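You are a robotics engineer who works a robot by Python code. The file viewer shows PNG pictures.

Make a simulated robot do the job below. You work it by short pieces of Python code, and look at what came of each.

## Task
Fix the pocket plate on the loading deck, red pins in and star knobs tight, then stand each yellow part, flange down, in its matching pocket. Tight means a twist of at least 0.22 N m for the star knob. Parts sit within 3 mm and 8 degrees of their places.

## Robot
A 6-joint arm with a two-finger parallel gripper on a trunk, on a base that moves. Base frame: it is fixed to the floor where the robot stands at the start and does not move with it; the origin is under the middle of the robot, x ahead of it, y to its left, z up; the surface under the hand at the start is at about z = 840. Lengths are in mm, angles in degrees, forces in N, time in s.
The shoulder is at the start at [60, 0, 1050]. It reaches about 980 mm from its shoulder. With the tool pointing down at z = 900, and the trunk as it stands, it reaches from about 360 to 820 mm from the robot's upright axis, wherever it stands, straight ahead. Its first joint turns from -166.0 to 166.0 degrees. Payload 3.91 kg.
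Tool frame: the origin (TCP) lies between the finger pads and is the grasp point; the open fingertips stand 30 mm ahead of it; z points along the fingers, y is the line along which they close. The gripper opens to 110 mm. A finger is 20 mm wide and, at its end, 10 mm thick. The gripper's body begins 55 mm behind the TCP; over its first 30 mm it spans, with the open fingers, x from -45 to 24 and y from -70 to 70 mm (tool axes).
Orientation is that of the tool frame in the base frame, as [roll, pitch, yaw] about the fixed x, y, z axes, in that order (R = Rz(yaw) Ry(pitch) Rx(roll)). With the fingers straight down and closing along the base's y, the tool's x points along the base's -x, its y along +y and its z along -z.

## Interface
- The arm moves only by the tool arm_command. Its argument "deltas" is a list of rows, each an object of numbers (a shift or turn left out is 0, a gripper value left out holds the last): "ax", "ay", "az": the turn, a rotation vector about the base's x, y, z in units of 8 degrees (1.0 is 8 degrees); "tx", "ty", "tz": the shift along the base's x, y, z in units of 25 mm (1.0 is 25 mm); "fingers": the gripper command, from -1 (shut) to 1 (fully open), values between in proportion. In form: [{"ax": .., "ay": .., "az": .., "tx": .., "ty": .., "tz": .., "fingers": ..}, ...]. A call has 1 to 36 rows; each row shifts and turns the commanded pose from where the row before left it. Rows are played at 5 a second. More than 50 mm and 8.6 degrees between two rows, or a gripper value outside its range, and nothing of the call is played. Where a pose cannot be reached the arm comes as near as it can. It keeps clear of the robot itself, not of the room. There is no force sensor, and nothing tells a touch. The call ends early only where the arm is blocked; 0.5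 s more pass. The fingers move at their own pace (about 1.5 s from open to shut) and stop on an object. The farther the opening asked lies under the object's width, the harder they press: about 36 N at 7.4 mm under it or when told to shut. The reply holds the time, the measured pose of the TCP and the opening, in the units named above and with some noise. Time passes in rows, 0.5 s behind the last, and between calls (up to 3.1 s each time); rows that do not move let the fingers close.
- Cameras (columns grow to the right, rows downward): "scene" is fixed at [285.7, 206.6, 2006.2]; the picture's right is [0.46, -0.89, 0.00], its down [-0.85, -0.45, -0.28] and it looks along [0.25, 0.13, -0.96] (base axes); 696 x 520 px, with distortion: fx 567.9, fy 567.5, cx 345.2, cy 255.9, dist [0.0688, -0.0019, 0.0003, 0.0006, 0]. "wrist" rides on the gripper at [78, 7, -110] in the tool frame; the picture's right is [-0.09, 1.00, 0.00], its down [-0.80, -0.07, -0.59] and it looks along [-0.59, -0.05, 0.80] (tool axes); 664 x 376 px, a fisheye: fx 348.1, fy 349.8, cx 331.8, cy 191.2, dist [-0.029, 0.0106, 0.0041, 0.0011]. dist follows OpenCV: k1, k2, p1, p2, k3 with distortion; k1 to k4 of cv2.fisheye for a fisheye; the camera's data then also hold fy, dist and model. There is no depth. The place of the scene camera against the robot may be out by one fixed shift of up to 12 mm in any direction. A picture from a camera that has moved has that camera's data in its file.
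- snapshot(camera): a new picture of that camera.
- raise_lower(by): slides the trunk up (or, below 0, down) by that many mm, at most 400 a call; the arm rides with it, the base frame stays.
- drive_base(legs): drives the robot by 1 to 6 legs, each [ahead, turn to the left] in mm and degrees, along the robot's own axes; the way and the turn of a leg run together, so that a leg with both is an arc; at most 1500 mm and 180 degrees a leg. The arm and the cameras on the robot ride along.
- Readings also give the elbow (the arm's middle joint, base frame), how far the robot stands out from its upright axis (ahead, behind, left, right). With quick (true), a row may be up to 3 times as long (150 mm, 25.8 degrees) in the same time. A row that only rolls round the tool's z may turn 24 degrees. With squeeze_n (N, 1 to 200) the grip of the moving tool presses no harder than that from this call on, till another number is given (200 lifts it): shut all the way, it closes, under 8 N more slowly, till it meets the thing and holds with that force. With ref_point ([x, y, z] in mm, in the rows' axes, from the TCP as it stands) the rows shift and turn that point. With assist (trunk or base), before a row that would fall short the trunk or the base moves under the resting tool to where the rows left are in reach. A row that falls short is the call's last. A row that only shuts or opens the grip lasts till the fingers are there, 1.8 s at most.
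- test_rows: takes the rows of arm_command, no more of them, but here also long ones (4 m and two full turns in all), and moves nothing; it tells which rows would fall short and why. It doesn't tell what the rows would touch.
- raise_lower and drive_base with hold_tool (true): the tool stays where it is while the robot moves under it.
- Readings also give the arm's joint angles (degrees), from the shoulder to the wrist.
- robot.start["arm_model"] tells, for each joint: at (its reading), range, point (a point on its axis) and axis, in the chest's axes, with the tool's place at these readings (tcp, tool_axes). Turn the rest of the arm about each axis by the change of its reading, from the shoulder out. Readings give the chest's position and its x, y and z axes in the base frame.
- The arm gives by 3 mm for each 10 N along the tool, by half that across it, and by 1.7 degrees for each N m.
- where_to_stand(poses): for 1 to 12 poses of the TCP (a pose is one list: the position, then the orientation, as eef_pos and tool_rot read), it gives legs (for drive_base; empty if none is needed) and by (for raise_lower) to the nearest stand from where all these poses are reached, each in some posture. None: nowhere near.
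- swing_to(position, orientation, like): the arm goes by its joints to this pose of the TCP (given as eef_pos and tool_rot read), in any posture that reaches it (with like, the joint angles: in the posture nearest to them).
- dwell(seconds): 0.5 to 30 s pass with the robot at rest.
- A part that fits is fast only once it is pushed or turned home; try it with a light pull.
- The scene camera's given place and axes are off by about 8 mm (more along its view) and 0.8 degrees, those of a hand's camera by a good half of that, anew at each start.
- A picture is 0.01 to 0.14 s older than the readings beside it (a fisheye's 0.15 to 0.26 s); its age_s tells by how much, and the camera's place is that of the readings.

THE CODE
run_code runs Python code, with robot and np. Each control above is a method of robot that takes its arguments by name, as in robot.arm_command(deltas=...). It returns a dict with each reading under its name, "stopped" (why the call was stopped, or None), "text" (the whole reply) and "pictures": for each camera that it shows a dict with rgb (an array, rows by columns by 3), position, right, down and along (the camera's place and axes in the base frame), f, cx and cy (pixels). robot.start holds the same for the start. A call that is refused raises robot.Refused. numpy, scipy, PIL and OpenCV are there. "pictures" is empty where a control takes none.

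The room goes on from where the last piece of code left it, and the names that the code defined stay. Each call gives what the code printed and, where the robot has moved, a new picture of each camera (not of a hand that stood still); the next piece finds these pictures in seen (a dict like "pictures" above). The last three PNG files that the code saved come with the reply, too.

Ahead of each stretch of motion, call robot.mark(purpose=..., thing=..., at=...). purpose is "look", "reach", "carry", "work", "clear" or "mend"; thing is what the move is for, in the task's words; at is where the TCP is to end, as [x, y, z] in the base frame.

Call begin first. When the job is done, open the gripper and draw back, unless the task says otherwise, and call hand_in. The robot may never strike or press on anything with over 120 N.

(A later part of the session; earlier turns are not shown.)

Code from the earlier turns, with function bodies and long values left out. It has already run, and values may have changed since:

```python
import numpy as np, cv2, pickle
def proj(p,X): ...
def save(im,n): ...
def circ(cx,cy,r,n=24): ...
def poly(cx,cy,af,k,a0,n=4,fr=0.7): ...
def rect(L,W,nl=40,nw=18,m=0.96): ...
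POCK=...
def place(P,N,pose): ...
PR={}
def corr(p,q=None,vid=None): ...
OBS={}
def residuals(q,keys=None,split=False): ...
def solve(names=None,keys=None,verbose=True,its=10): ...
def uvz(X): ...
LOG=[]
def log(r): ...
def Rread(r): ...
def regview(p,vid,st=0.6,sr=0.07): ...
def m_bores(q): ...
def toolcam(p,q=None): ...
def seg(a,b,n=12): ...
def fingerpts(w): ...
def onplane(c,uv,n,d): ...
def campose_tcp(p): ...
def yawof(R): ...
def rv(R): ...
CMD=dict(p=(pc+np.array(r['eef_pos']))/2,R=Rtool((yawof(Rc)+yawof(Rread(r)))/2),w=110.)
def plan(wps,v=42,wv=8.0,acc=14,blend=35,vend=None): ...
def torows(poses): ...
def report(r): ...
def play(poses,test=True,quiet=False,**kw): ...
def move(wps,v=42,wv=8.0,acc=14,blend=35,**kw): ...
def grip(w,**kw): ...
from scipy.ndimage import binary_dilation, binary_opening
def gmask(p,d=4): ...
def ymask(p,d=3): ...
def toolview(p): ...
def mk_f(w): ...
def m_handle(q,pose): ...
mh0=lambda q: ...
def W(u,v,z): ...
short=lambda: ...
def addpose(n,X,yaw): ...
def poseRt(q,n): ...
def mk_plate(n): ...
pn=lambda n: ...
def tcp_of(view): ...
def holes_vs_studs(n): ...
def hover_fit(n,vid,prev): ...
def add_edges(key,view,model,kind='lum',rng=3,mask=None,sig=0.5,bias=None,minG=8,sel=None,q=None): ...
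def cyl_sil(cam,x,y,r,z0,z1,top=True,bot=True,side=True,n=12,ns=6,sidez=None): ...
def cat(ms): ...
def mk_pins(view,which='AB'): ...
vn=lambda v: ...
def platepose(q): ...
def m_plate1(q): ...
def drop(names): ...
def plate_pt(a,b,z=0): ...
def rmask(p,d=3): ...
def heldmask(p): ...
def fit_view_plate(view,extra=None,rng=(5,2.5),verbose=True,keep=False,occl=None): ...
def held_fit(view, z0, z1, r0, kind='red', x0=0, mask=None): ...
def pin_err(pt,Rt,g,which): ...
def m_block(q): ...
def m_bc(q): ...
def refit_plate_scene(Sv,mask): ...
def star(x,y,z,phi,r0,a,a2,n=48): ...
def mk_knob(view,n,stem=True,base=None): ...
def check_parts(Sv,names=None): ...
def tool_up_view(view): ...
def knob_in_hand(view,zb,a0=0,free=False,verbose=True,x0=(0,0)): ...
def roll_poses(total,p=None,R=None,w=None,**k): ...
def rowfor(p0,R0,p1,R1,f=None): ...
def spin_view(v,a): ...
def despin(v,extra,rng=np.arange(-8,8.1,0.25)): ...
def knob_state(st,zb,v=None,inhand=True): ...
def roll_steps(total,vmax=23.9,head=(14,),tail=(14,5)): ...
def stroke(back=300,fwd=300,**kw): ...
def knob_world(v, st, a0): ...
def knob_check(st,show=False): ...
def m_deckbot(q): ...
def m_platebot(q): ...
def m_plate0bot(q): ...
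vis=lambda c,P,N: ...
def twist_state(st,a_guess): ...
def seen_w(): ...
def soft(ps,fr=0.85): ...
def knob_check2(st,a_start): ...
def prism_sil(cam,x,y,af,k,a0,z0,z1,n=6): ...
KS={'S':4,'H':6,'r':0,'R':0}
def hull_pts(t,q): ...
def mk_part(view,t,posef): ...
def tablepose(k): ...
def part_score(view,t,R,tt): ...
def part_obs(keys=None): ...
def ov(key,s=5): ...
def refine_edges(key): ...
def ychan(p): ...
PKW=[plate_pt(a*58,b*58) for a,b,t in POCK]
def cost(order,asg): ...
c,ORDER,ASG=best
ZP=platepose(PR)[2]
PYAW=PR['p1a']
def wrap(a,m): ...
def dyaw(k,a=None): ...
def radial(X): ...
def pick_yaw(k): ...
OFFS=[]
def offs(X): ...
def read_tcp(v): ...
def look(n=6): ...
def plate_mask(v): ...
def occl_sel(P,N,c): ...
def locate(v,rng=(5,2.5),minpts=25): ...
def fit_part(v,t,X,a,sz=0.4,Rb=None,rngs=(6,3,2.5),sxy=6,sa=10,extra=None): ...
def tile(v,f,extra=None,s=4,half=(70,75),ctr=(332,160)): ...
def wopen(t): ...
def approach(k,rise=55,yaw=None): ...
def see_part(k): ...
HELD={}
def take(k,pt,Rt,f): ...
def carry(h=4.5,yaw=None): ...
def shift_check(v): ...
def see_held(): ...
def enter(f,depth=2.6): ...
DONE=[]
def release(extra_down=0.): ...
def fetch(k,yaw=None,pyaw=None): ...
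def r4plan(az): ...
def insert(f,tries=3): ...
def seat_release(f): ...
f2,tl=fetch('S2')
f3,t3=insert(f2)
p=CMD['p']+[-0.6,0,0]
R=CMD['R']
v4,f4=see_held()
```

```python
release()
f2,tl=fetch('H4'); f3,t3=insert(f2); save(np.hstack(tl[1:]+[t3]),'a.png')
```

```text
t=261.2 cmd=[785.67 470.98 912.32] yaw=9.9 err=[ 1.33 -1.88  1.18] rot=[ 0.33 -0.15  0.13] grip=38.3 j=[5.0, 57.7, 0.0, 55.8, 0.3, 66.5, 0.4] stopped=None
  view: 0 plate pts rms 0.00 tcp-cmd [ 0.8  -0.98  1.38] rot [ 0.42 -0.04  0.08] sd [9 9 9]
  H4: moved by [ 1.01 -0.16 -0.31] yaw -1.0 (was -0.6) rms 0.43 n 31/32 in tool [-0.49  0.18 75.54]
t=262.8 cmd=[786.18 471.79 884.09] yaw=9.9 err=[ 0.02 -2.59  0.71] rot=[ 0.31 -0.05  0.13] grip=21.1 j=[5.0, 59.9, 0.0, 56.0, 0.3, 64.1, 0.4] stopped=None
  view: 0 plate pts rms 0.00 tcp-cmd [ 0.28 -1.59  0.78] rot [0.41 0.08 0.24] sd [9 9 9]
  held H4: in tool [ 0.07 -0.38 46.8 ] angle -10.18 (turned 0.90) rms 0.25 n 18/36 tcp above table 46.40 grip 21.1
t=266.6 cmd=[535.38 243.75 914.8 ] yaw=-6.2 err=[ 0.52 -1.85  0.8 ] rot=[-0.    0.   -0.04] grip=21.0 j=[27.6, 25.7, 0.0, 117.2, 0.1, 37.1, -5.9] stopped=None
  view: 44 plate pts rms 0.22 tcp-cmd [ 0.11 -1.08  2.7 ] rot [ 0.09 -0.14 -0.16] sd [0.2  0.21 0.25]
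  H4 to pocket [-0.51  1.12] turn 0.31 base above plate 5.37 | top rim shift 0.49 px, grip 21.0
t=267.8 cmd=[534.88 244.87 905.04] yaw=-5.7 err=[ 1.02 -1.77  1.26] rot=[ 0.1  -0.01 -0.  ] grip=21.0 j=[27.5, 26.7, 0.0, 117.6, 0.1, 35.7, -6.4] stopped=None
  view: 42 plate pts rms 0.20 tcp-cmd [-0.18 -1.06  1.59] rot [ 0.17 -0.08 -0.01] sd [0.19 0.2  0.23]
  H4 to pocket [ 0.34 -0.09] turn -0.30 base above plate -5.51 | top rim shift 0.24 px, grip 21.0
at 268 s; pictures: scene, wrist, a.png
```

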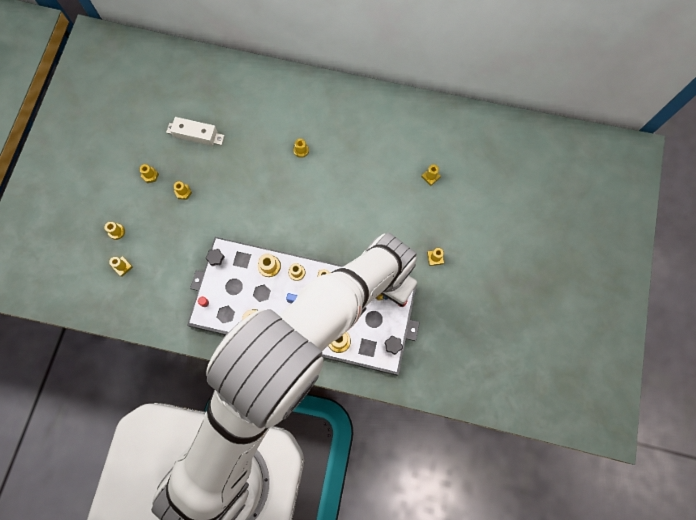

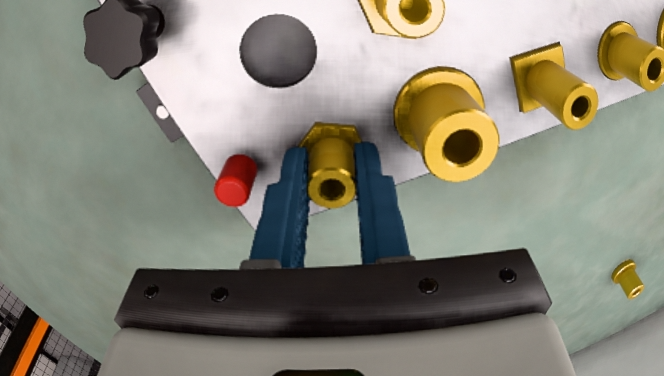

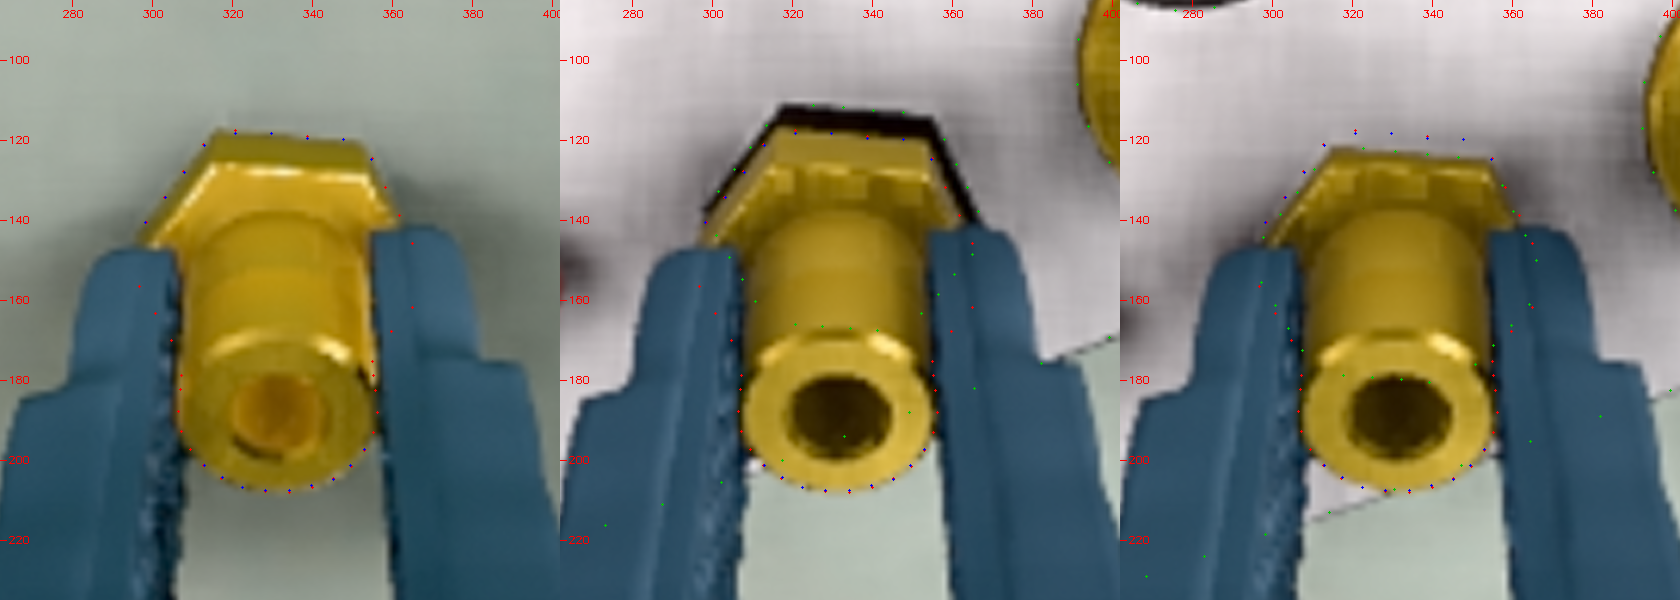

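```python
def offs(X):
    d=np.array([0,-0.3,1.7]); n=len(OFFS)
    w=np.array([np.exp(-(np.linalg.norm(p[:2]-X[:2])/220)**2)*0.7**(n-1-i) for i,(p,o) in enumerate(OFFS)]); O=np.array([o for p,o in OFFS])
    return (w@O+0.15*d)/(w.sum()+0.15)
def pocket_curve(j,q,n=40):
    a,b,k=POCK[j]; x,y=a*q['pu'],b*q['pv']
    P,N={'r':lambda:circ(x,y,q['dr']/2,n),'R':lambda:circ(x,y,q['dR']/2,n),'S':lambda:poly(x,y,q['aS'],4,0,n//4,.8),'H':lambda:poly(x,y,q['aH'],6,0,n//6,.7)}[k]()
    return P,-N
def dense_plate():
    P,N=rect(PR['L'],PR['W'],90,40); ms=[(P,N)]+[pocket_curve(j,PR,36) for j in range(16) if j not in [ASG[k] for k in DONE]]
    o=place(np.vstack([m[0] for m in ms]),np.vstack([m[1] for m in ms]),platepose(PR)); return lambda q:o
def locate(v,rng=(5,2.5),minpts=40,target=None):
    vid=v['vid']; M=plate_mask(v); n=0; rms=0; md=dense_plate(); nt=0
    for rg in rng:
        add_edges('loc',v,md,mask=M,bias='w_b',rng=rg,minG=14,sel=occl_sel,sig=0.6); n=len(OBS['loc']['idx']); keys=['loc']
        if n<minpts: break
        if target is not None and rg==rng[-1]:
            o=place(*pocket_curve(target,PR,60),platepose(PR)); add_edges('tg',v,lambda q:o,mask=gmask(v,3)|binary_dilation(ymask(v,1),iterations=1),bias='w_b',rng=2,minG=25,sig=0.5,sel=lambda P,N,c:((P-c['position'])*N).sum(1)>15)
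            nt=len(OBS['tg']['idx']); keys+=['tg'] if nt else []
        solve(vn(vid),keys,verbose=False); rs=residuals(PR,keys,True); rms=np.sqrt(np.mean(rs['loc']**2))
        if 'tg' in rs: print('  target rim',nt,'pts, mean resid %.2f px'%rs['tg'].mean())
    del OBS['loc']; OBS.pop('tg',None); pt,Rt=tcp_of(v)
    print(f'  view: {n} plate pts rms {rms:.2f} tcp-cmd',pt-CMD['p'],'rot',rv(Rt@CMD['R'].T))
    return pt,Rt
def see_held(hover=False):
    k=HELD['k'];t=k[0]; v=look(8); pt,Rt=locate(v,target=ASG[k] if hover else None)
    X=pt+Rt@HELD['o']; e=PKW[ASG[k]][:2]-X[:2]; ea=wrap(PYAW-yawof(Rt)-HELD['da'],360/KS[t]) if KS[t] else 0.
    sc=shift_check(v)
    print(f"  {k} to pocket",e,f"turn {ea:.2f} base above plate {X[2]-ZP:.2f} | top rim shift {sc:.2f} px, grip {LOG[-1]['grip_width']}")
    f=dict(HELD['f']); f.update(err=e,ea=ea,h=X[2]-ZP,pt=pt,Rt=Rt,sc=sc); return v,f
def fetch(k,yaw=None,pyaw=None):
    play(approach(k,yaw=yaw))
    v,pt,Rt,f=see_part(k); a=tile(v,f) if f else None
    v1,f1=take(k,pt,Rt,f); HELD['f']=f1
    carry(yaw=pyaw)
    v2,f2=see_held(True); OFFS.append((f2['pt'],f2['pt']-CMD['p']))
    return f2,[a,tile(v1,f1),tile(v2,f2,proj(corr(v2),m_plate1(PR)[0]))]
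seat_release(f3)
f2,tl=fetch('S4'); f3,t3=insert(f2); save(np.hstack(tl[1:]+[t3]),'a.png')
```

```text
t=271.9 cmd=[821.1  259.55 918.15] yaw=-19.4 err=[ 1.1  -2.65  2.65] rot=[-0.32  0.01 -0.11] grip=39.2 j=[21.7, 63.9, 0.0, 42.5, -0.2, 73.8, 13.4] stopped=None
  view: 0 plate pts rms 0.00 tcp-cmd [ 0.36 -2.1   2.13] rot [-0.08  0.07 -0.19]
  S4: moved by [ 0.06 -0.8  -0.26] yaw 69.3 (was 69.4) rms 0.36 n 33/33 in tool [ 0.1   0.64 82.07]
t=273.7 cmd=[821.13 260.07 883.34] yaw=-19.4 err=[-0.33 -1.37  1.46] rot=[-0.28  0.1  -0.11] grip=21.7 j=[21.6, 65.8, 0.0, 43.9, -0.2, 70.4, 13.5] stopped=None
  view: 0 plate pts rms 0.00 tcp-cmd [-0.28 -0.58  1.64] rot [-0.16  0.19 -0.15]
  held S4: in tool [-0.94 -0.12 46.52] angle 89.31 (turned 0.50) rms 0.33 n 17/37 tcp above table 46.51 grip 21.7
t=278.2 cmd=[379.95 385.09 914.21] yaw=14.7 err=[ 0.75 -1.29  1.99] rot=[-0.03  0.1  -0.25] grip=21.7 j=[6.7, 9.7, 0.0, 144.6, -0.2, 25.9, -5.4] stopped=None
  target rim 15 pts, mean resid -0.01 px
  view: 279 plate pts rms 0.17 tcp-cmd [ 0.37 -0.23  2.08] rot [-0.04  0.03 -0.32]
  S4 to pocket [-0.42 -0.18] turn 0.17 base above plate 4.44 | top rim shift 0.52 px, grip 21.7
t=279.4 cmd=[379.53 384.91 905.37] yaw=14.8 err=[-0.03 -1.31  1.93] rot=[-0.15  0.17  0.17] grip=21.7 j=[6.7, 11.1, 0.0, 144.9, -0.2, 24.1, -5.9] stopped=None
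  view: 274 plate pts rms 0.16 tcp-cmd [ 0.27 -0.51  2.91] rot [-0.02 -0.03  0.03]
  S4 to pocket [0.05 0.25] turn -0.36 base above plate -3.57 | top rim shift 0.12 px, grip 21.7
at 279 s; pictures: scene, wrist, a.png
```

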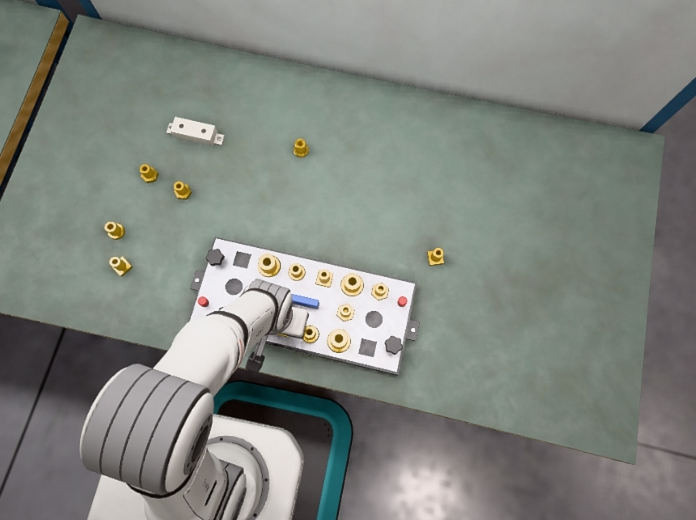

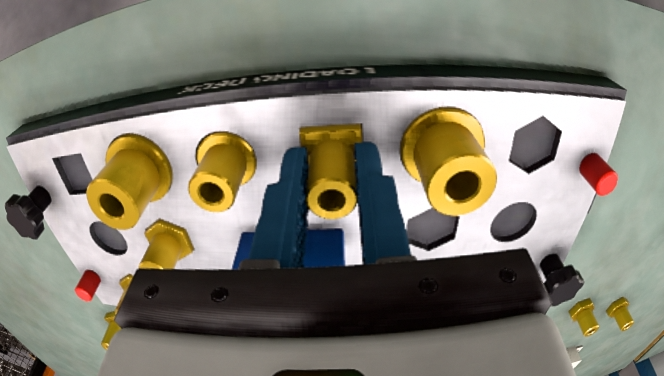

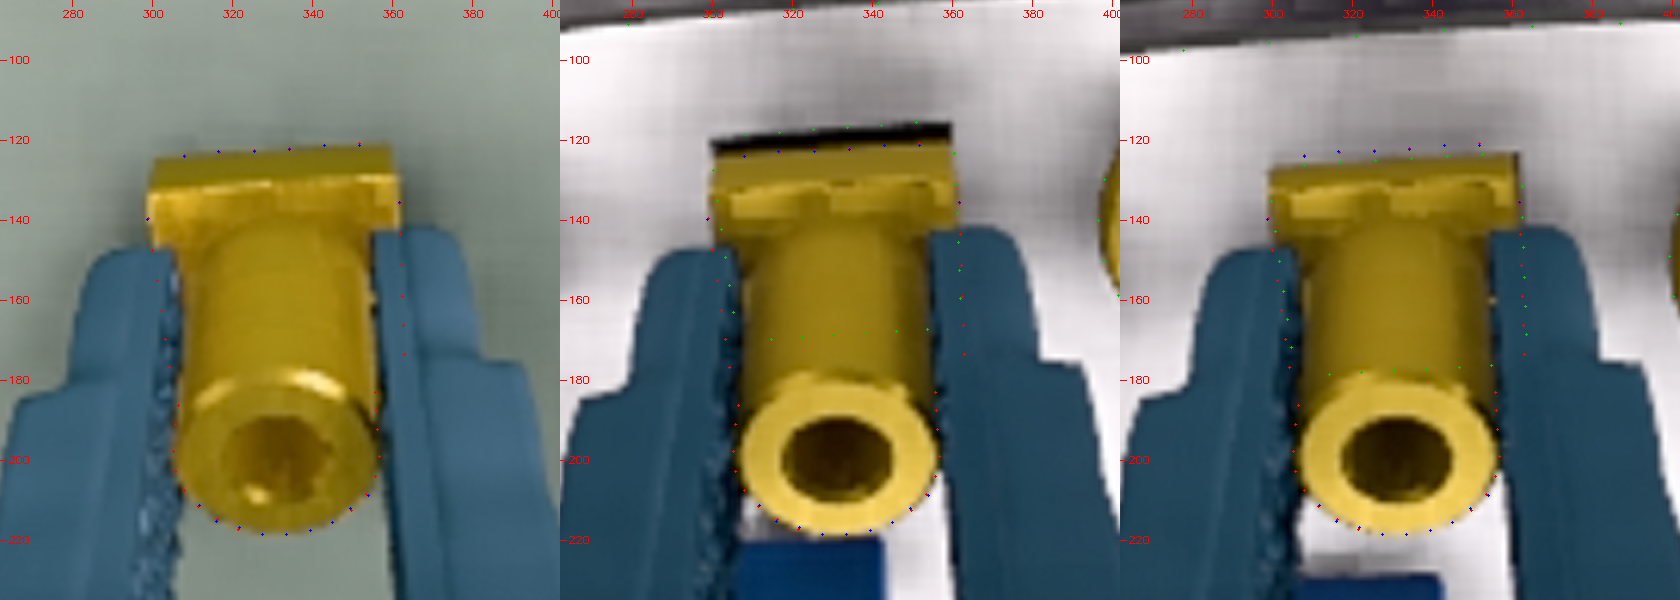

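```python
seat_release(f3)
f2,tl=fetch('r1'); f3,t3=insert(f2); save(np.hstack(tl[1:]+[t3]),'a.png')
```

```text
seated: tcp above aim 2.9
t=284.9 cmd=[403.49 796.27 909.87] yaw=32.3 err=[-0.39 -1.57  1.63] rot=[ 0.15  0.33 -0.12] grip=40.8 j=[-39.4, 36.4, 0.0, 98.2, 0.5, 45.5, 22.5] stopped=None
  view: 23 plate pts rms 0.00 tcp-cmd [-0.13 -1.02  1.42] rot [ 0.24  0.4  -0.18]
  r1: moved by [-0.49 -0.24 -0.07] yaw 0.0 (was 0.0) rms 0.26 n 34/40 in tool [-0.24  0.09 72.88]
t=286.4 cmd=[403.14 796.78 884.06] yaw=32.3 err=[ 0.66 -1.48  1.74] rot=[ 0.15  0.33 -0.12] grip=22.9 j=[-39.4, 38.8, 0.0, 98.8, 0.5, 42.5, 22.5] stopped=None
  view: 0 plate pts rms 0.00 tcp-cmd [ 0.47 -1.41  0.83] rot [ 0.23  0.39 -0.28]
  held r1: in tool [-0.23 -0.38 46.23] angle -32.04 (turned 0.00) rms 0.20 n 23/44 tcp above table 46.41 grip 22.9
t=290.1 cmd=[408.95 511.87 914.15] yaw=30.1 err=[ 1.95 -1.77  0.85] rot=[ 0.19 -0.12  0.1 ] grip=23.0 j=[-12.3, 16.5, 0.0, 133.7, 0.3, 29.7, -2.6] stopped=None
  target rim 14 pts, mean resid -0.02 px
  view: 120 plate pts rms 0.18 tcp-cmd [ 0.57 -1.02  1.2 ] rot [ 0.26 -0.05  0.12]
  r1 to pocket [-0.49  0.41] turn 0.00 base above plate 3.78 | top rim shift 0.11 px, grip 23.0
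t=291.3 cmd=[408.46 512.28 905.97] yaw=30.1 err=[ 0.54 -2.88  2.43] rot=[ 0.19 -0.12  0.1 ] grip=23.0 j=[-12.4, 17.6, 0.0, 133.9, 0.3, 28.3, -2.5] stopped=None
  view: 123 plate pts rms 0.18 tcp-cmd [ 0.55 -1.03  1.44] rot [ 0.31 -0.13  0.11]
  r1 to pocket [-0.05 -0.03] turn 0.00 base above plate -4.16 | top rim shift 0.07 px, grip 23.0
at 291 s; pictures: scene, wrist, a.png
```

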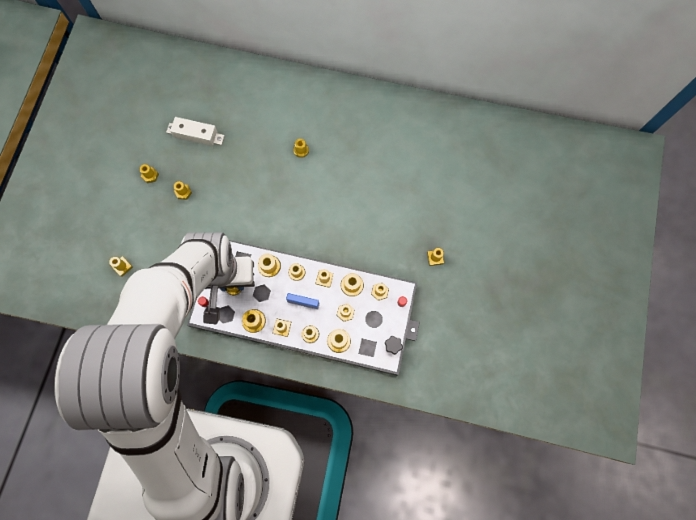

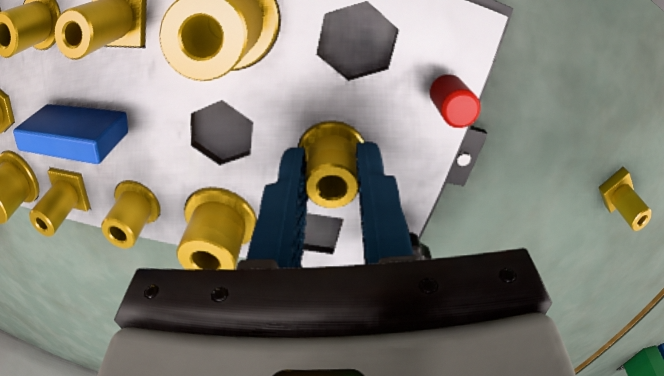

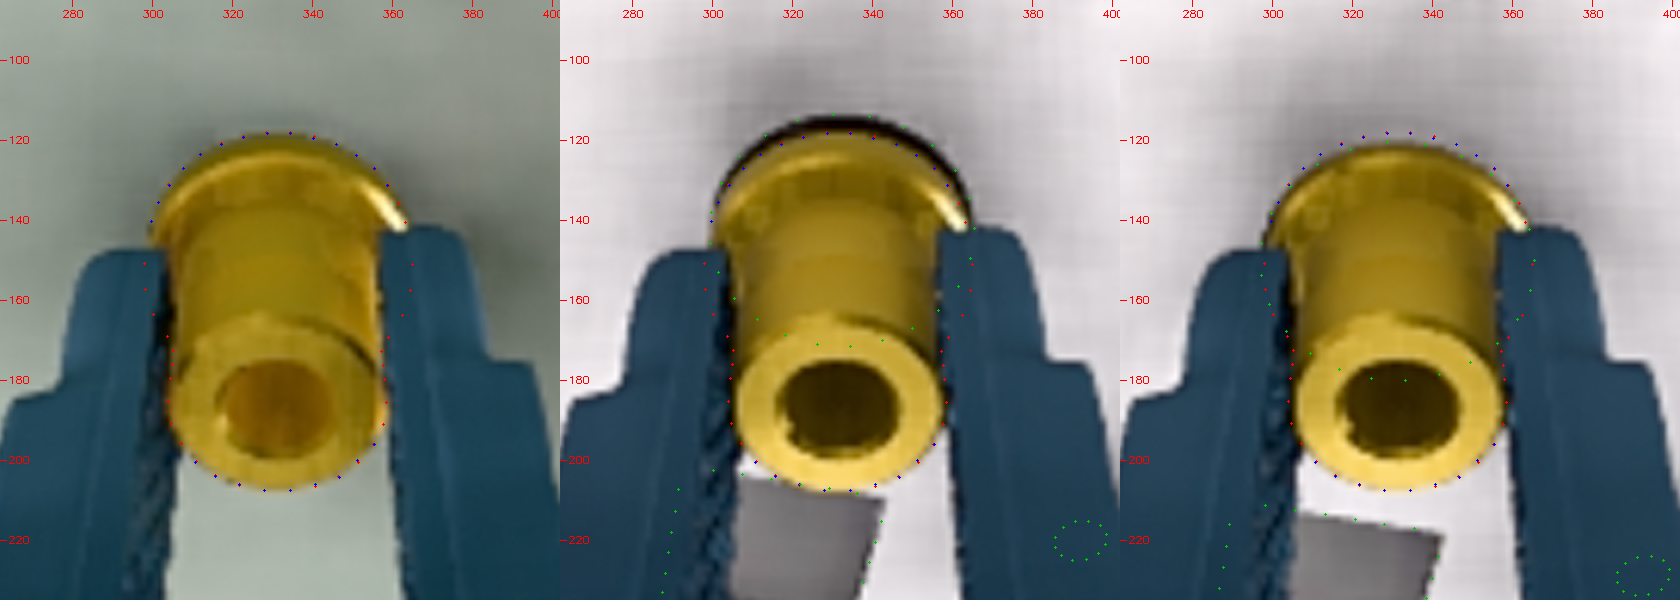

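```python
seat_release(f3)
f2,tl=fetch('H1'); f3,t3=insert(f2); save(np.hstack(tl[1:]+[t3]),'a.png')
```

```text
seated: tcp above aim 2.9
t=296.2 cmd=[544.26 803.54 912.32] yaw=30.7 err=[ 1.04 -1.24  1.58] rot=[-0.1   0.17 -0.12] grip=38.0 j=[-29.7, 48.1, 0.0, 75.1, 0.0, 57.0, 14.6] stopped=None
  view: 0 plate pts rms 0.00 tcp-cmd [ 0.16 -0.71  1.57] rot [-0.08  0.14 -0.05]
  H1: moved by [ 0.01  0.96 -0.08] yaw 40.7 (was 39.8) rms 0.30 n 32/33 in tool [-0.51  0.77 75.49]
t=298.1 cmd=[544.12 804.36 883.91] yaw=30.7 err=[-0.32 -2.06  1.39] rot=[-0.07 -0.27 -0.12] grip=21.1 j=[-29.8, 50.2, 0.0, 75.7, -0.1, 54.1, 14.8] stopped=None
  view: 0 plate pts rms 0.00 tcp-cmd [-0.08 -1.38  2.28] rot [ 0.02 -0.14 -0.06]
  held H1: in tool [-0.03 -0.14 47.64] angle 10.01 (turned -0.02) rms 0.26 n 19/37 tcp above table 47.72 grip 21.1
t=302.4 cmd=[422.86 455.71 915.88] yaw=33.9 err=[ 0.44 -1.91  1.52] rot=[-0.11  0.17 -0.25] grip=20.9 j=[-3.3, 15.4, 0.0, 135.1, -0.2, 29.7, -14.6] stopped=None
  view: 111 plate pts rms 0.19 tcp-cmd [-0.19 -1.51  1.22] rot [-0.09  0.17 -0.32]
  H1 to pocket [0.66 0.9 ] turn 0.17 base above plate 4.12 | top rim shift 0.54 px, grip 20.9
t=303.4 cmd=[423.53 456.61 907.35] yaw=34.1 err=[ 0.17 -2.31  1.85] rot=[-0.25  0.19  0.18] grip=20.9 j=[-3.5, 16.7, 0.0, 135.1, -0.2, 28.5, -14.9] stopped=None
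  view: 104 plate pts rms 0.17 tcp-cmd [ 0.3  -0.94  2.71] rot [-0.08  0.12 -0.02]
  H1 to pocket [-0.54 -0.57] turn -0.31 base above plate -2.91 | top rim shift 0.29 px, grip 20.9
at 303 s; pictures: scene, wrist, a.png
```

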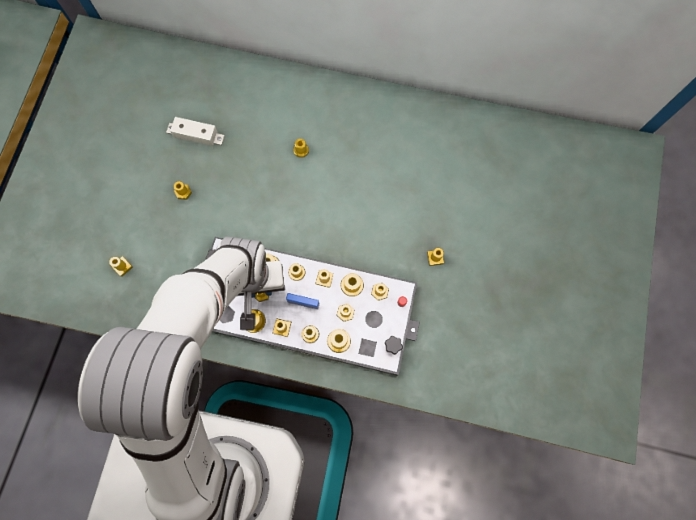

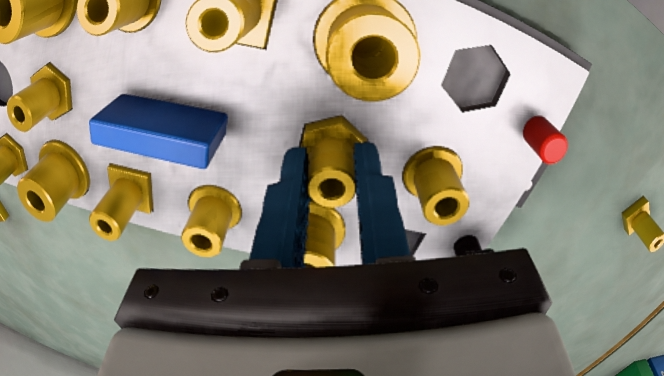

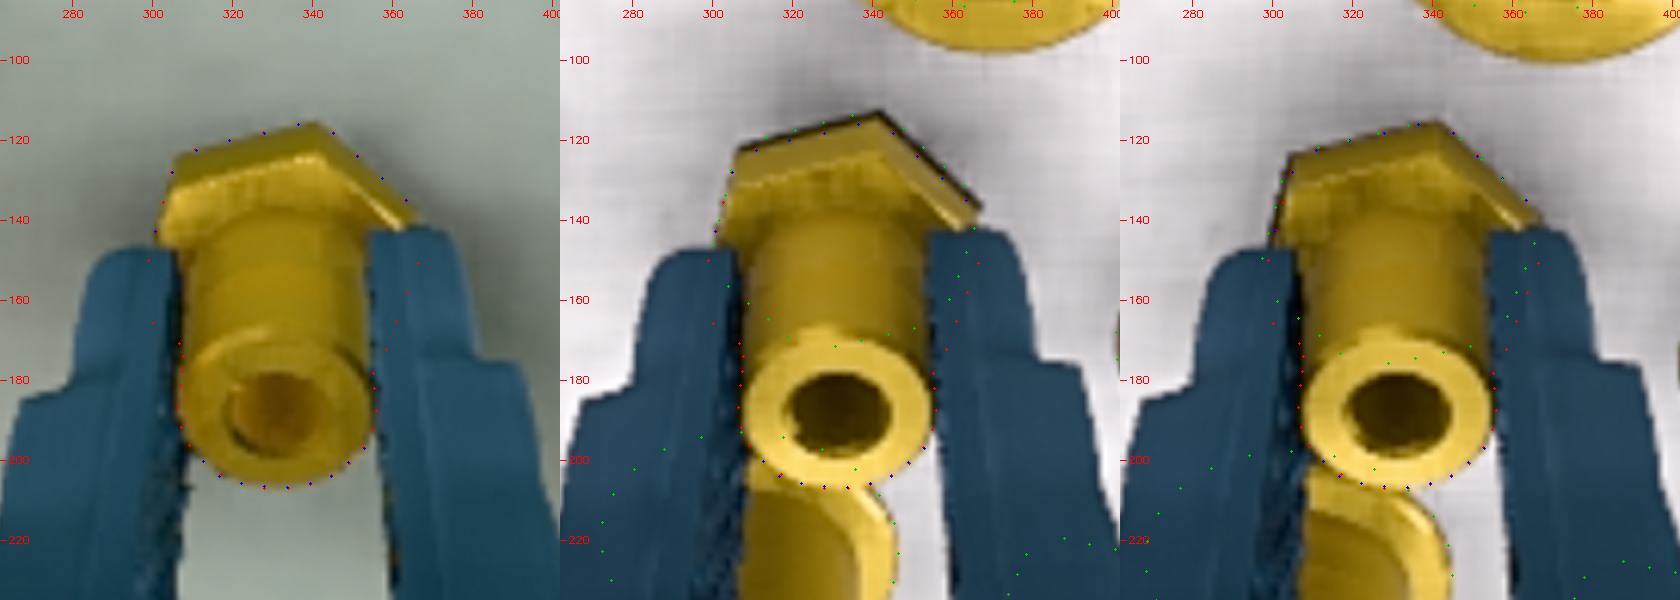

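```python
def seat_release(f):
    assert f['h']<-2.1
    if f['h']>-4.9:
        d=max(6.2+min(f['h'],f.get('hcmd',0)+0.7),0.8); p=CMD['p']+np.r_[0.6*f['err'],0]; R=CMD['R']
        play([(p-[0,0,d*.85],R,0.),(p-[0,0,d],R,0.)],test=False,quiet=True)
        v,g=see_held(); assert g['h']<-4.2
    release()
seat_release(f3)
f2,tl=fetch('H2'); f3,t3=insert(f2); save(np.hstack(tl[1:]+[t3]),'a.png')
```

```text
view: 102 plate pts rms 0.14 tcp-cmd [-0.2  -0.99  2.58] rot [-0.03  0.12  0.02]
  H1 to pocket [ 0.28 -0.23] turn -0.34 base above plate -5.54 | top rim shift 0.43 px, grip 20.9
t=307.9 cmd=[543.41 720.29 912.32] yaw=24.8 err=[ 1.19 -1.69  1.08] rot=[-0.09 -0.04 -0.03] grip=37.8 j=[-24.1, 40.6, 0.0, 89.5, -0.1, 49.9, 14.9] stopped=None
  view: 0 plate pts rms 0.00 tcp-cmd [ 0.77 -1.01  1.59] rot [-0.   -0.03 -0.01]
  H2: moved by [ 0.63 -0.38 -0.35] yaw 23.9 (was 22.9) rms 0.37 n 31/33 in tool [ 0.16 -0.15 75.79]
t=309.7 cmd=[543.36 720.09 883.88] yaw=24.8 err=[ 0.24 -1.89  0.62] rot=[-0.13  0.05 -0.03] grip=21.1 j=[-24.2, 43.1, 0.0, 90.1, -0.1, 46.8, 15.0] stopped=None
  view: 0 plate pts rms 0.00 tcp-cmd [ 0.46 -1.05  0.42] rot [-0.01  0.08  0.03]
  held H2: in tool [-0.59 -0.24 46.4 ] angle -0.48 (turned 0.50) rms 0.26 n 19/36 tcp above table 45.83 grip 21.1
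t=313.4 cmd=[352.38 498.21 914.81] yaw=44.4 err=[ 0.02 -1.51  0.89] rot=[ 0.    0.28 -0.14] grip=21.1 j=[-14.9, 11.0, 0.0, 142.4, 0.4, 26.8, -14.3] stopped=None
  target rim 14 pts, mean resid -0.05 px
  view: 65 plate pts rms 0.16 tcp-cmd [ 0.41 -0.8   1.57] rot [ 0.13  0.34 -0.16]
  H2 to pocket [ 0.02 -0.34] turn 0.01 base above plate 4.64 | top rim shift 0.12 px, grip 21.1
t=314.6 cmd=[352.4  497.87 905.77] yaw=44.4 err=[ 0.4  -2.67  1.43] rot=[-0.21  0.36 -0.25] grip=21.1 j=[-14.8, 12.4, 0.0, 142.8, 0.4, 25.1, -14.3] stopped=None
  view: 64 plate pts rms 0.15 tcp-cmd [ 0.54 -1.43  2.59] rot [ 0.12  0.4  -0.15]
  H2 to pocket [-0.08  0.63] turn -0.00 base above plate -3.38 | top rim shift 0.10 px, grip 21.1
at 315 s; pictures: scene, wrist, a.png
```

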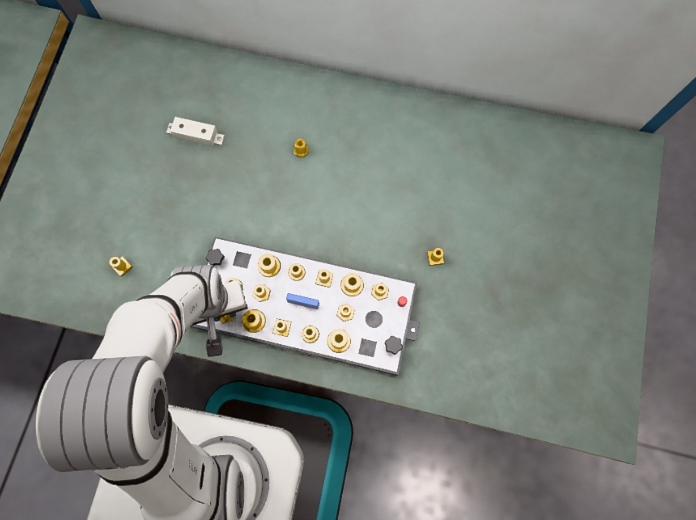

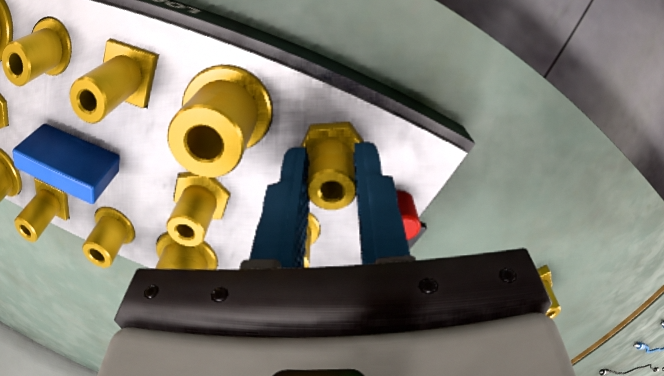

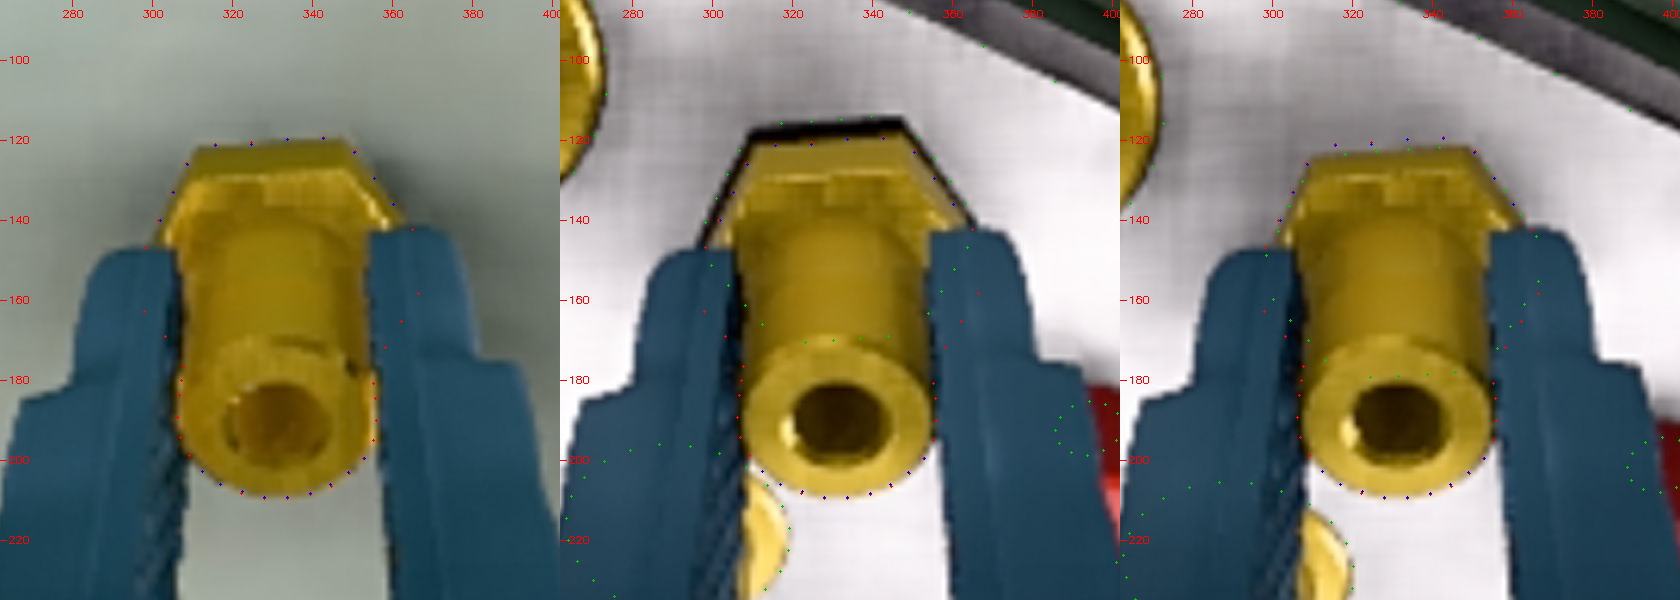

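```python
seat_release(f3)
f2,tl=fetch('S1',yaw=52.); f3,t3=insert(f2); save(np.hstack(tl[1:]+[t3]),'a.png')
```

```text
view: 66 plate pts rms 0.15 tcp-cmd [ 0.13 -1.63  3.52] rot [ 0.15  0.21 -0.16]
  H2 to pocket [0.22 0.44] turn 0.01 base above plate -4.95 | top rim shift 0.09 px, grip 21.1
t=319.7 cmd=[344.29 744.2  918.15] yaw=52.0 err=[ 1.21 -1.9   1.75] rot=[-0.11 -0.3  -0.3 ] grip=39.0 j=[-41.8, 27.4, 0.0, 113.5, -0.3, 39.1, 5.9] stopped=None
  view: 27 plate pts rms 0.00 tcp-cmd [ 0.21 -1.24  1.27] rot [-0.02 -0.17 -0.28]
  S1: moved by [-0.01 -0.12 -0.13] yaw 72.3 (was 72.0) rms 0.26 n 31/36 in tool [-0.14  0.28 81.07]
t=321.5 cmd=[344.39 744.46 884.2 ] yaw=52.0 err=[ 0.21 -1.56  1.2 ] rot=[-0.06 -0.08 -0.3 ] grip=21.1 j=[-41.7, 31.0, 0.0, 114.3, 0.0, 34.6, 5.6] stopped=None
  view: 24 plate pts rms 0.00 tcp-cmd [ 0.25 -1.3   0.81] rot [ 0.17  0.04 -0.37]
  held S1: in tool [-1.09 -0.3  46.93] angle 20.62 (turned -0.05) rms 0.34 n 18/39 tcp above table 46.54 grip 21.1
t=325.0 cmd=[465.07 525.02 915.3 ] yaw=83.3 err=[ 0.63 -2.32  1.4 ] rot=[-0.3   0.03  0.06] grip=21.3 j=[-10.5, 21.9, 0.0, 124.0, -0.3, 34.3, -57.1] stopped=None
  target rim 15 pts, mean resid -0.03 px
  view: 56 plate pts rms 0.12 tcp-cmd [-0.42 -0.89  1.49] rot [-0.18  0.16  0.03]
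  S1 to pocket [0.83 0.07] turn -0.18 base above plate 4.52 | top rim shift 0.04 px, grip 21.3
t=326.0 cmd=[465.91 525.09 906.38] yaw=83.2 err=[ 0.59 -2.69  0.72] rot=[-0.39  0.15  0.24] grip=21.3 j=[-10.5, 23.2, 0.0, 123.9, -0.3, 33.1, -57.1] stopped=None
  view: 56 plate pts rms 0.13 tcp-cmd [-0.05 -0.73  2.88] rot [-0.13  0.24  0.21]
  S1 to pocket [-0.32 -0.19] turn -0.19 base above plate -3.00 | top rim shift 0.03 px, grip 21.3
at 326 s; pictures: scene, wrist, a.png
```

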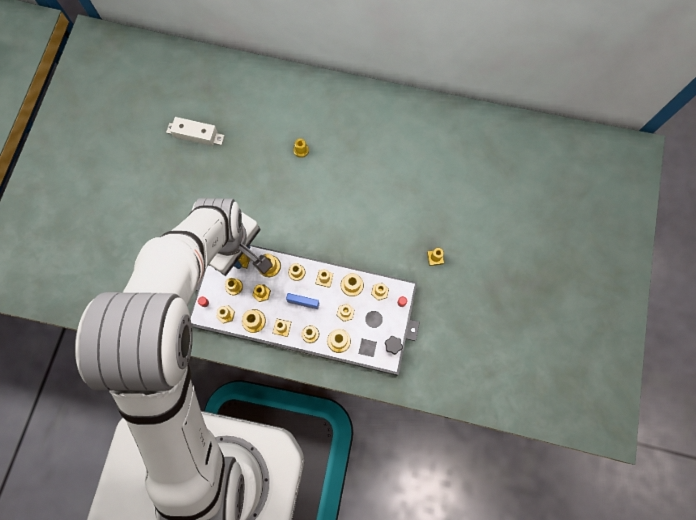

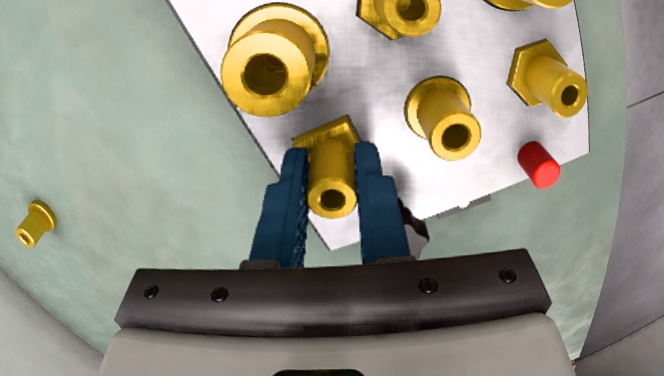

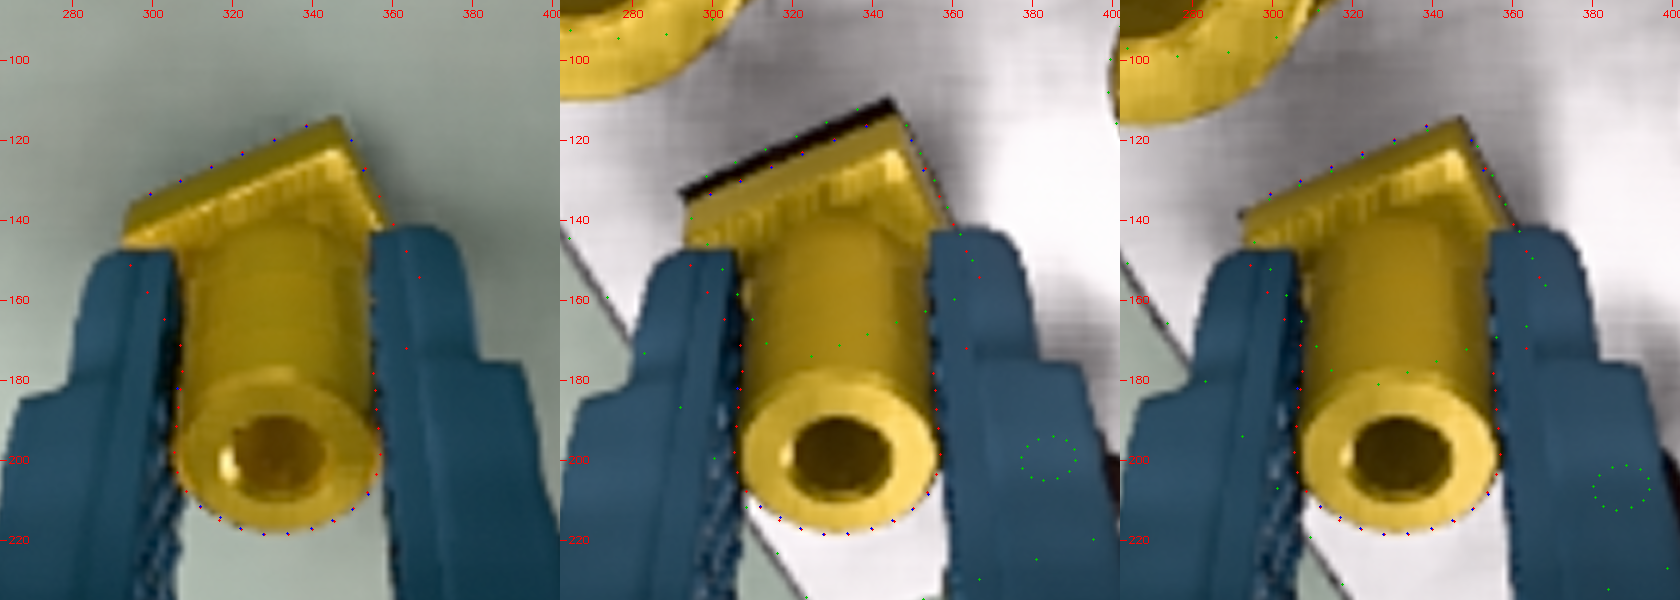

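```python
seat_release(f3)
f2,tl=fetch('r4',yaw=30.,pyaw=0.); f3,t3=insert(f2); save(np.hstack(tl[1:]+[t3]),'a.png')
```

```text
view: 56 plate pts rms 0.16 tcp-cmd [-0.15 -1.06  3.06] rot [-0.    0.04  0.19]
  S1 to pocket [-0.19  0.14] turn -0.16 base above plate -5.32 | top rim shift 0.12 px, grip 21.3
t=330.6 cmd=[748.09 541.63 909.87] yaw=30.0 err=[ 1.41 -1.83 -0.07] rot=[ 0.04  0.14 -0.1 ] grip=41.4 j=[-1.3, 54.6, 0.0, 62.5, 0.0, 63.1, -12.9] stopped=None
  view: 0 plate pts rms 0.00 tcp-cmd [ 1.58 -1.54  0.26] rot [ 0.03  0.21 -0.24]
  r4: moved by [ 0.86 -0.38 -0.47] yaw 0.0 (was 0.0) rms 0.33 n 37/40 in tool [ 0.22  0.51 72.13]
t=332.3 cmd=[747.38 542.   885.21] yaw=30.0 err=[ 0.92 -1.6   0.89] rot=[-0.05  0.09 -0.1 ] grip=23.1 j=[-1.4, 56.2, 0.0, 63.4, 0.0, 60.7, -12.8] stopped=None
  view: 0 plate pts rms 0.00 tcp-cmd [ 0.27 -0.96  1.4 ] rot [ 0.05  0.17 -0.26]
  held r4: in tool [-0.31 -0.28 48.17] angle -29.74 (turned 0.00) rms 0.22 n 23/44 tcp above table 48.14 grip 23.1
t=336.4 cmd=[478.3  230.7  916.47] yaw=-0.1 err=[ 0.4  -3.2   1.23] rot=[0.2  0.1  0.25] grip=23.1 j=[31.2, 20.4, 0.0, 126.5, 0.2, 33.2, -15.9] stopped=None
  target rim 20 pts, mean resid -0.10 px
  view: 74 plate pts rms 0.12 tcp-cmd [ 0.53 -1.7   1.56] rot [ 0.23 -0.14  0.18]
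  r4 to pocket [-0.59  0.73] turn 0.00 base above plate 4.52 | top rim shift -0.15 px, grip 23.1
t=337.5 cmd=[477.71 231.43 907.54] yaw=-0.1 err=[ 1.19 -1.73  2.76] rot=[0.2  0.1  0.25] grip=23.1 j=[31.1, 21.4, 0.0, 126.7, 0.2, 31.9, -15.8] stopped=None
  view: 75 plate pts rms 0.17 tcp-cmd [ 0.31 -1.25  3.4 ] rot [ 0.16 -0.05  0.06]
  r4 to pocket [ 0.3  -0.39] turn 0.00 base above plate -2.56 | top rim shift 0.05 px, grip 23.1
at 338 s; pictures: scene, wrist, a.png
```

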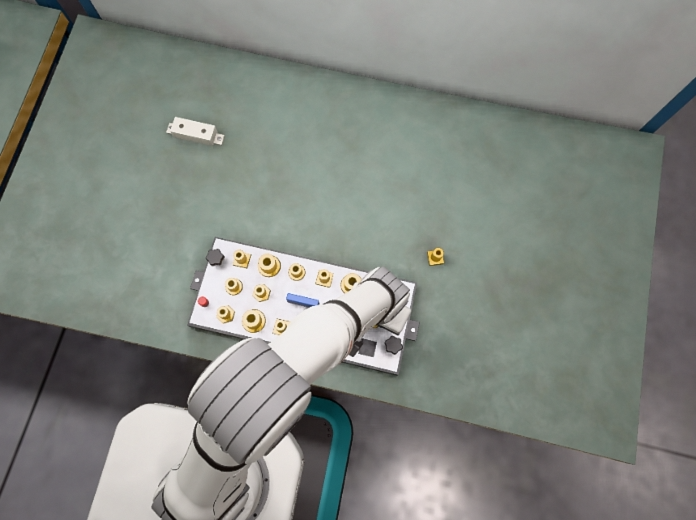

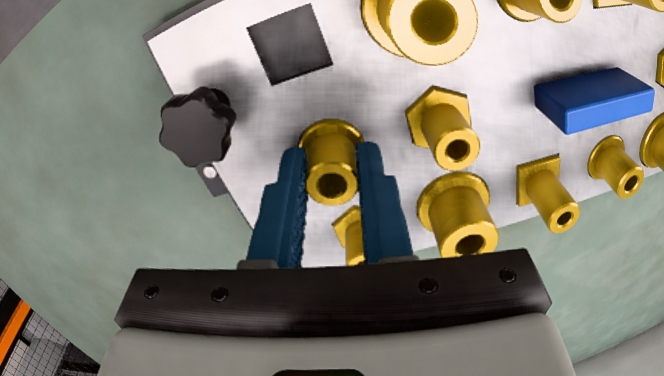

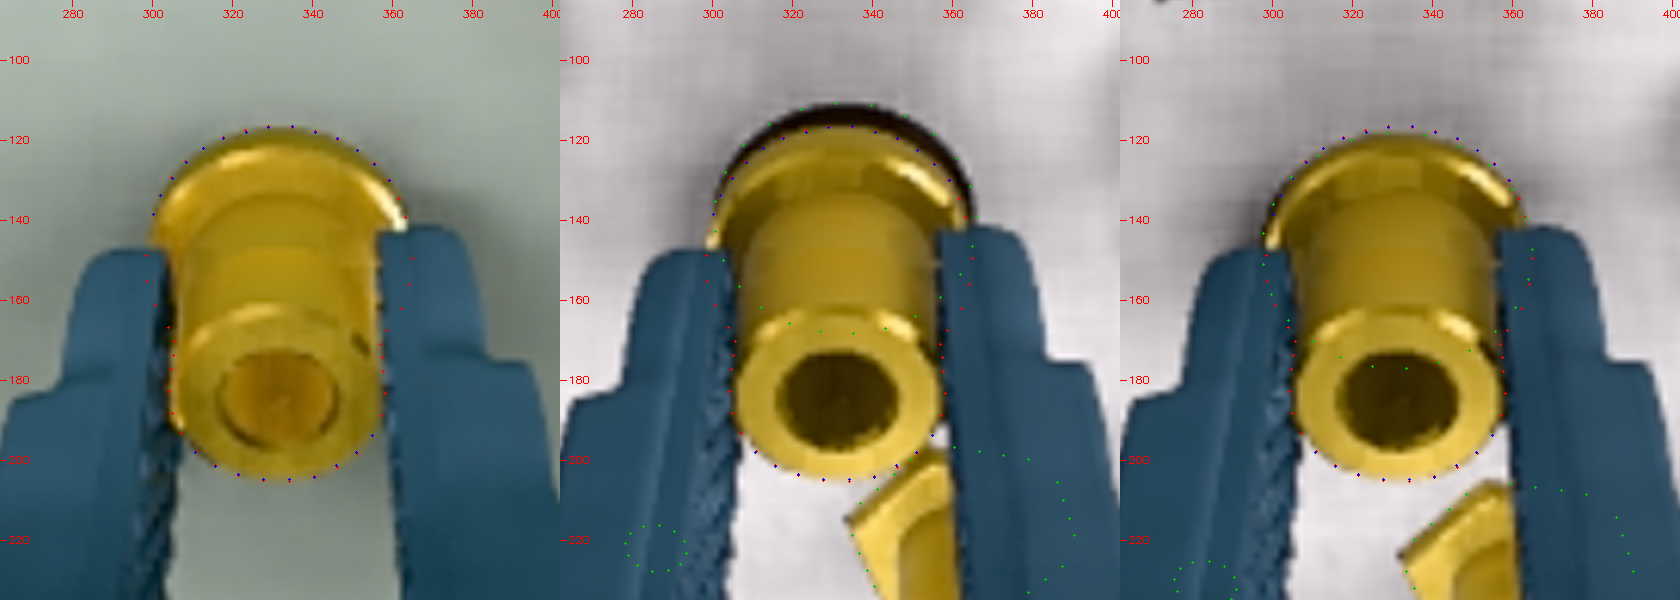

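```python
seat_release(f3)
f2,tl=fetch('S3',yaw=-15.); f3,t3=insert(f2); save(np.hstack(tl[1:]+[t3]),'a.png')
```

```text
view: 76 plate pts rms 0.16 tcp-cmd [ 0.21 -0.85  3.38] rot [ 0.12 -0.01  0.12]
  r4 to pocket [ 0.25 -0.52] turn 0.00 base above plate -5.08 | top rim shift 0.03 px, grip 23.1
t=341.8 cmd=[657.96 174.27 918.15] yaw=-15.0 err=[ 1.44 -2.27  1.65] rot=[0.08 0.29 0.2 ] grip=39.2 j=[31.7, 40.5, 0.0, 88.9, 0.0, 50.8, -1.3] stopped=None
  view: 0 plate pts rms 0.00 tcp-cmd [ 1.29 -2.3   1.92] rot [0.18 0.14 0.12]
  S3: moved by [ 1.07 -0.82 -0.1 ] yaw 34.7 (was 34.6) rms 0.24 n 37/37 in tool [-0.42 -0.03 81.7 ]
t=343.6 cmd=[658.16 174.38 883.55] yaw=-15.0 err=[ 0.74 -2.88  0.85] rot=[0.1  0.39 0.2 ] grip=21.5 j=[31.6, 43.4, 0.0, 89.7, 0.0, 47.2, -1.3] stopped=None
  view: 0 plate pts rms 0.00 tcp-cmd [ 1.09 -1.72  1.17] rot [0.17 0.14 0.13]
  held S3: in tool [-0.91 -0.23 46.47] angle 49.27 (turned -0.25) rms 0.20 n 20/39 tcp above table 46.25 grip 21.5
t=347.1 cmd=[421.14 218.1  914.64] yaw=-35.6 err=[ 1.56 -0.8   2.36] rot=[ 0.   -0.    0.21] grip=21.5 j=[35.4, 15.6, 0.0, 134.9, 0.2, 29.5, 15.4] stopped=None
  target rim 10 pts, mean resid -0.05 px
  view: 52 plate pts rms 0.09 tcp-cmd [ 0.69 -0.42  1.8 ] rot [0.1  0.04 0.22]
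  S3 to pocket [-0.07 -1.25] turn -0.07 base above plate 4.64 | top rim shift 0.07 px, grip 21.5
t=348.4 cmd=[421.07 216.85 905.61] yaw=-35.7 err=[ 1.43 -1.65  2.09] rot=[ 0.02 -0.14  0.29] grip=21.5 j=[35.7, 17.0, 0.0, 135.3, 0.3, 27.8, 15.0] stopped=None
  view: 46 plate pts rms 0.12 tcp-cmd [ 0.8  -1.06  1.1 ] rot [0.23 0.04 0.32]
  S3 to pocket [-0.11  0.54] turn -0.09 base above plate -5.10 | top rim shift 0.08 px, grip 21.5
at 348 s; pictures: scene, wrist, a.png
```

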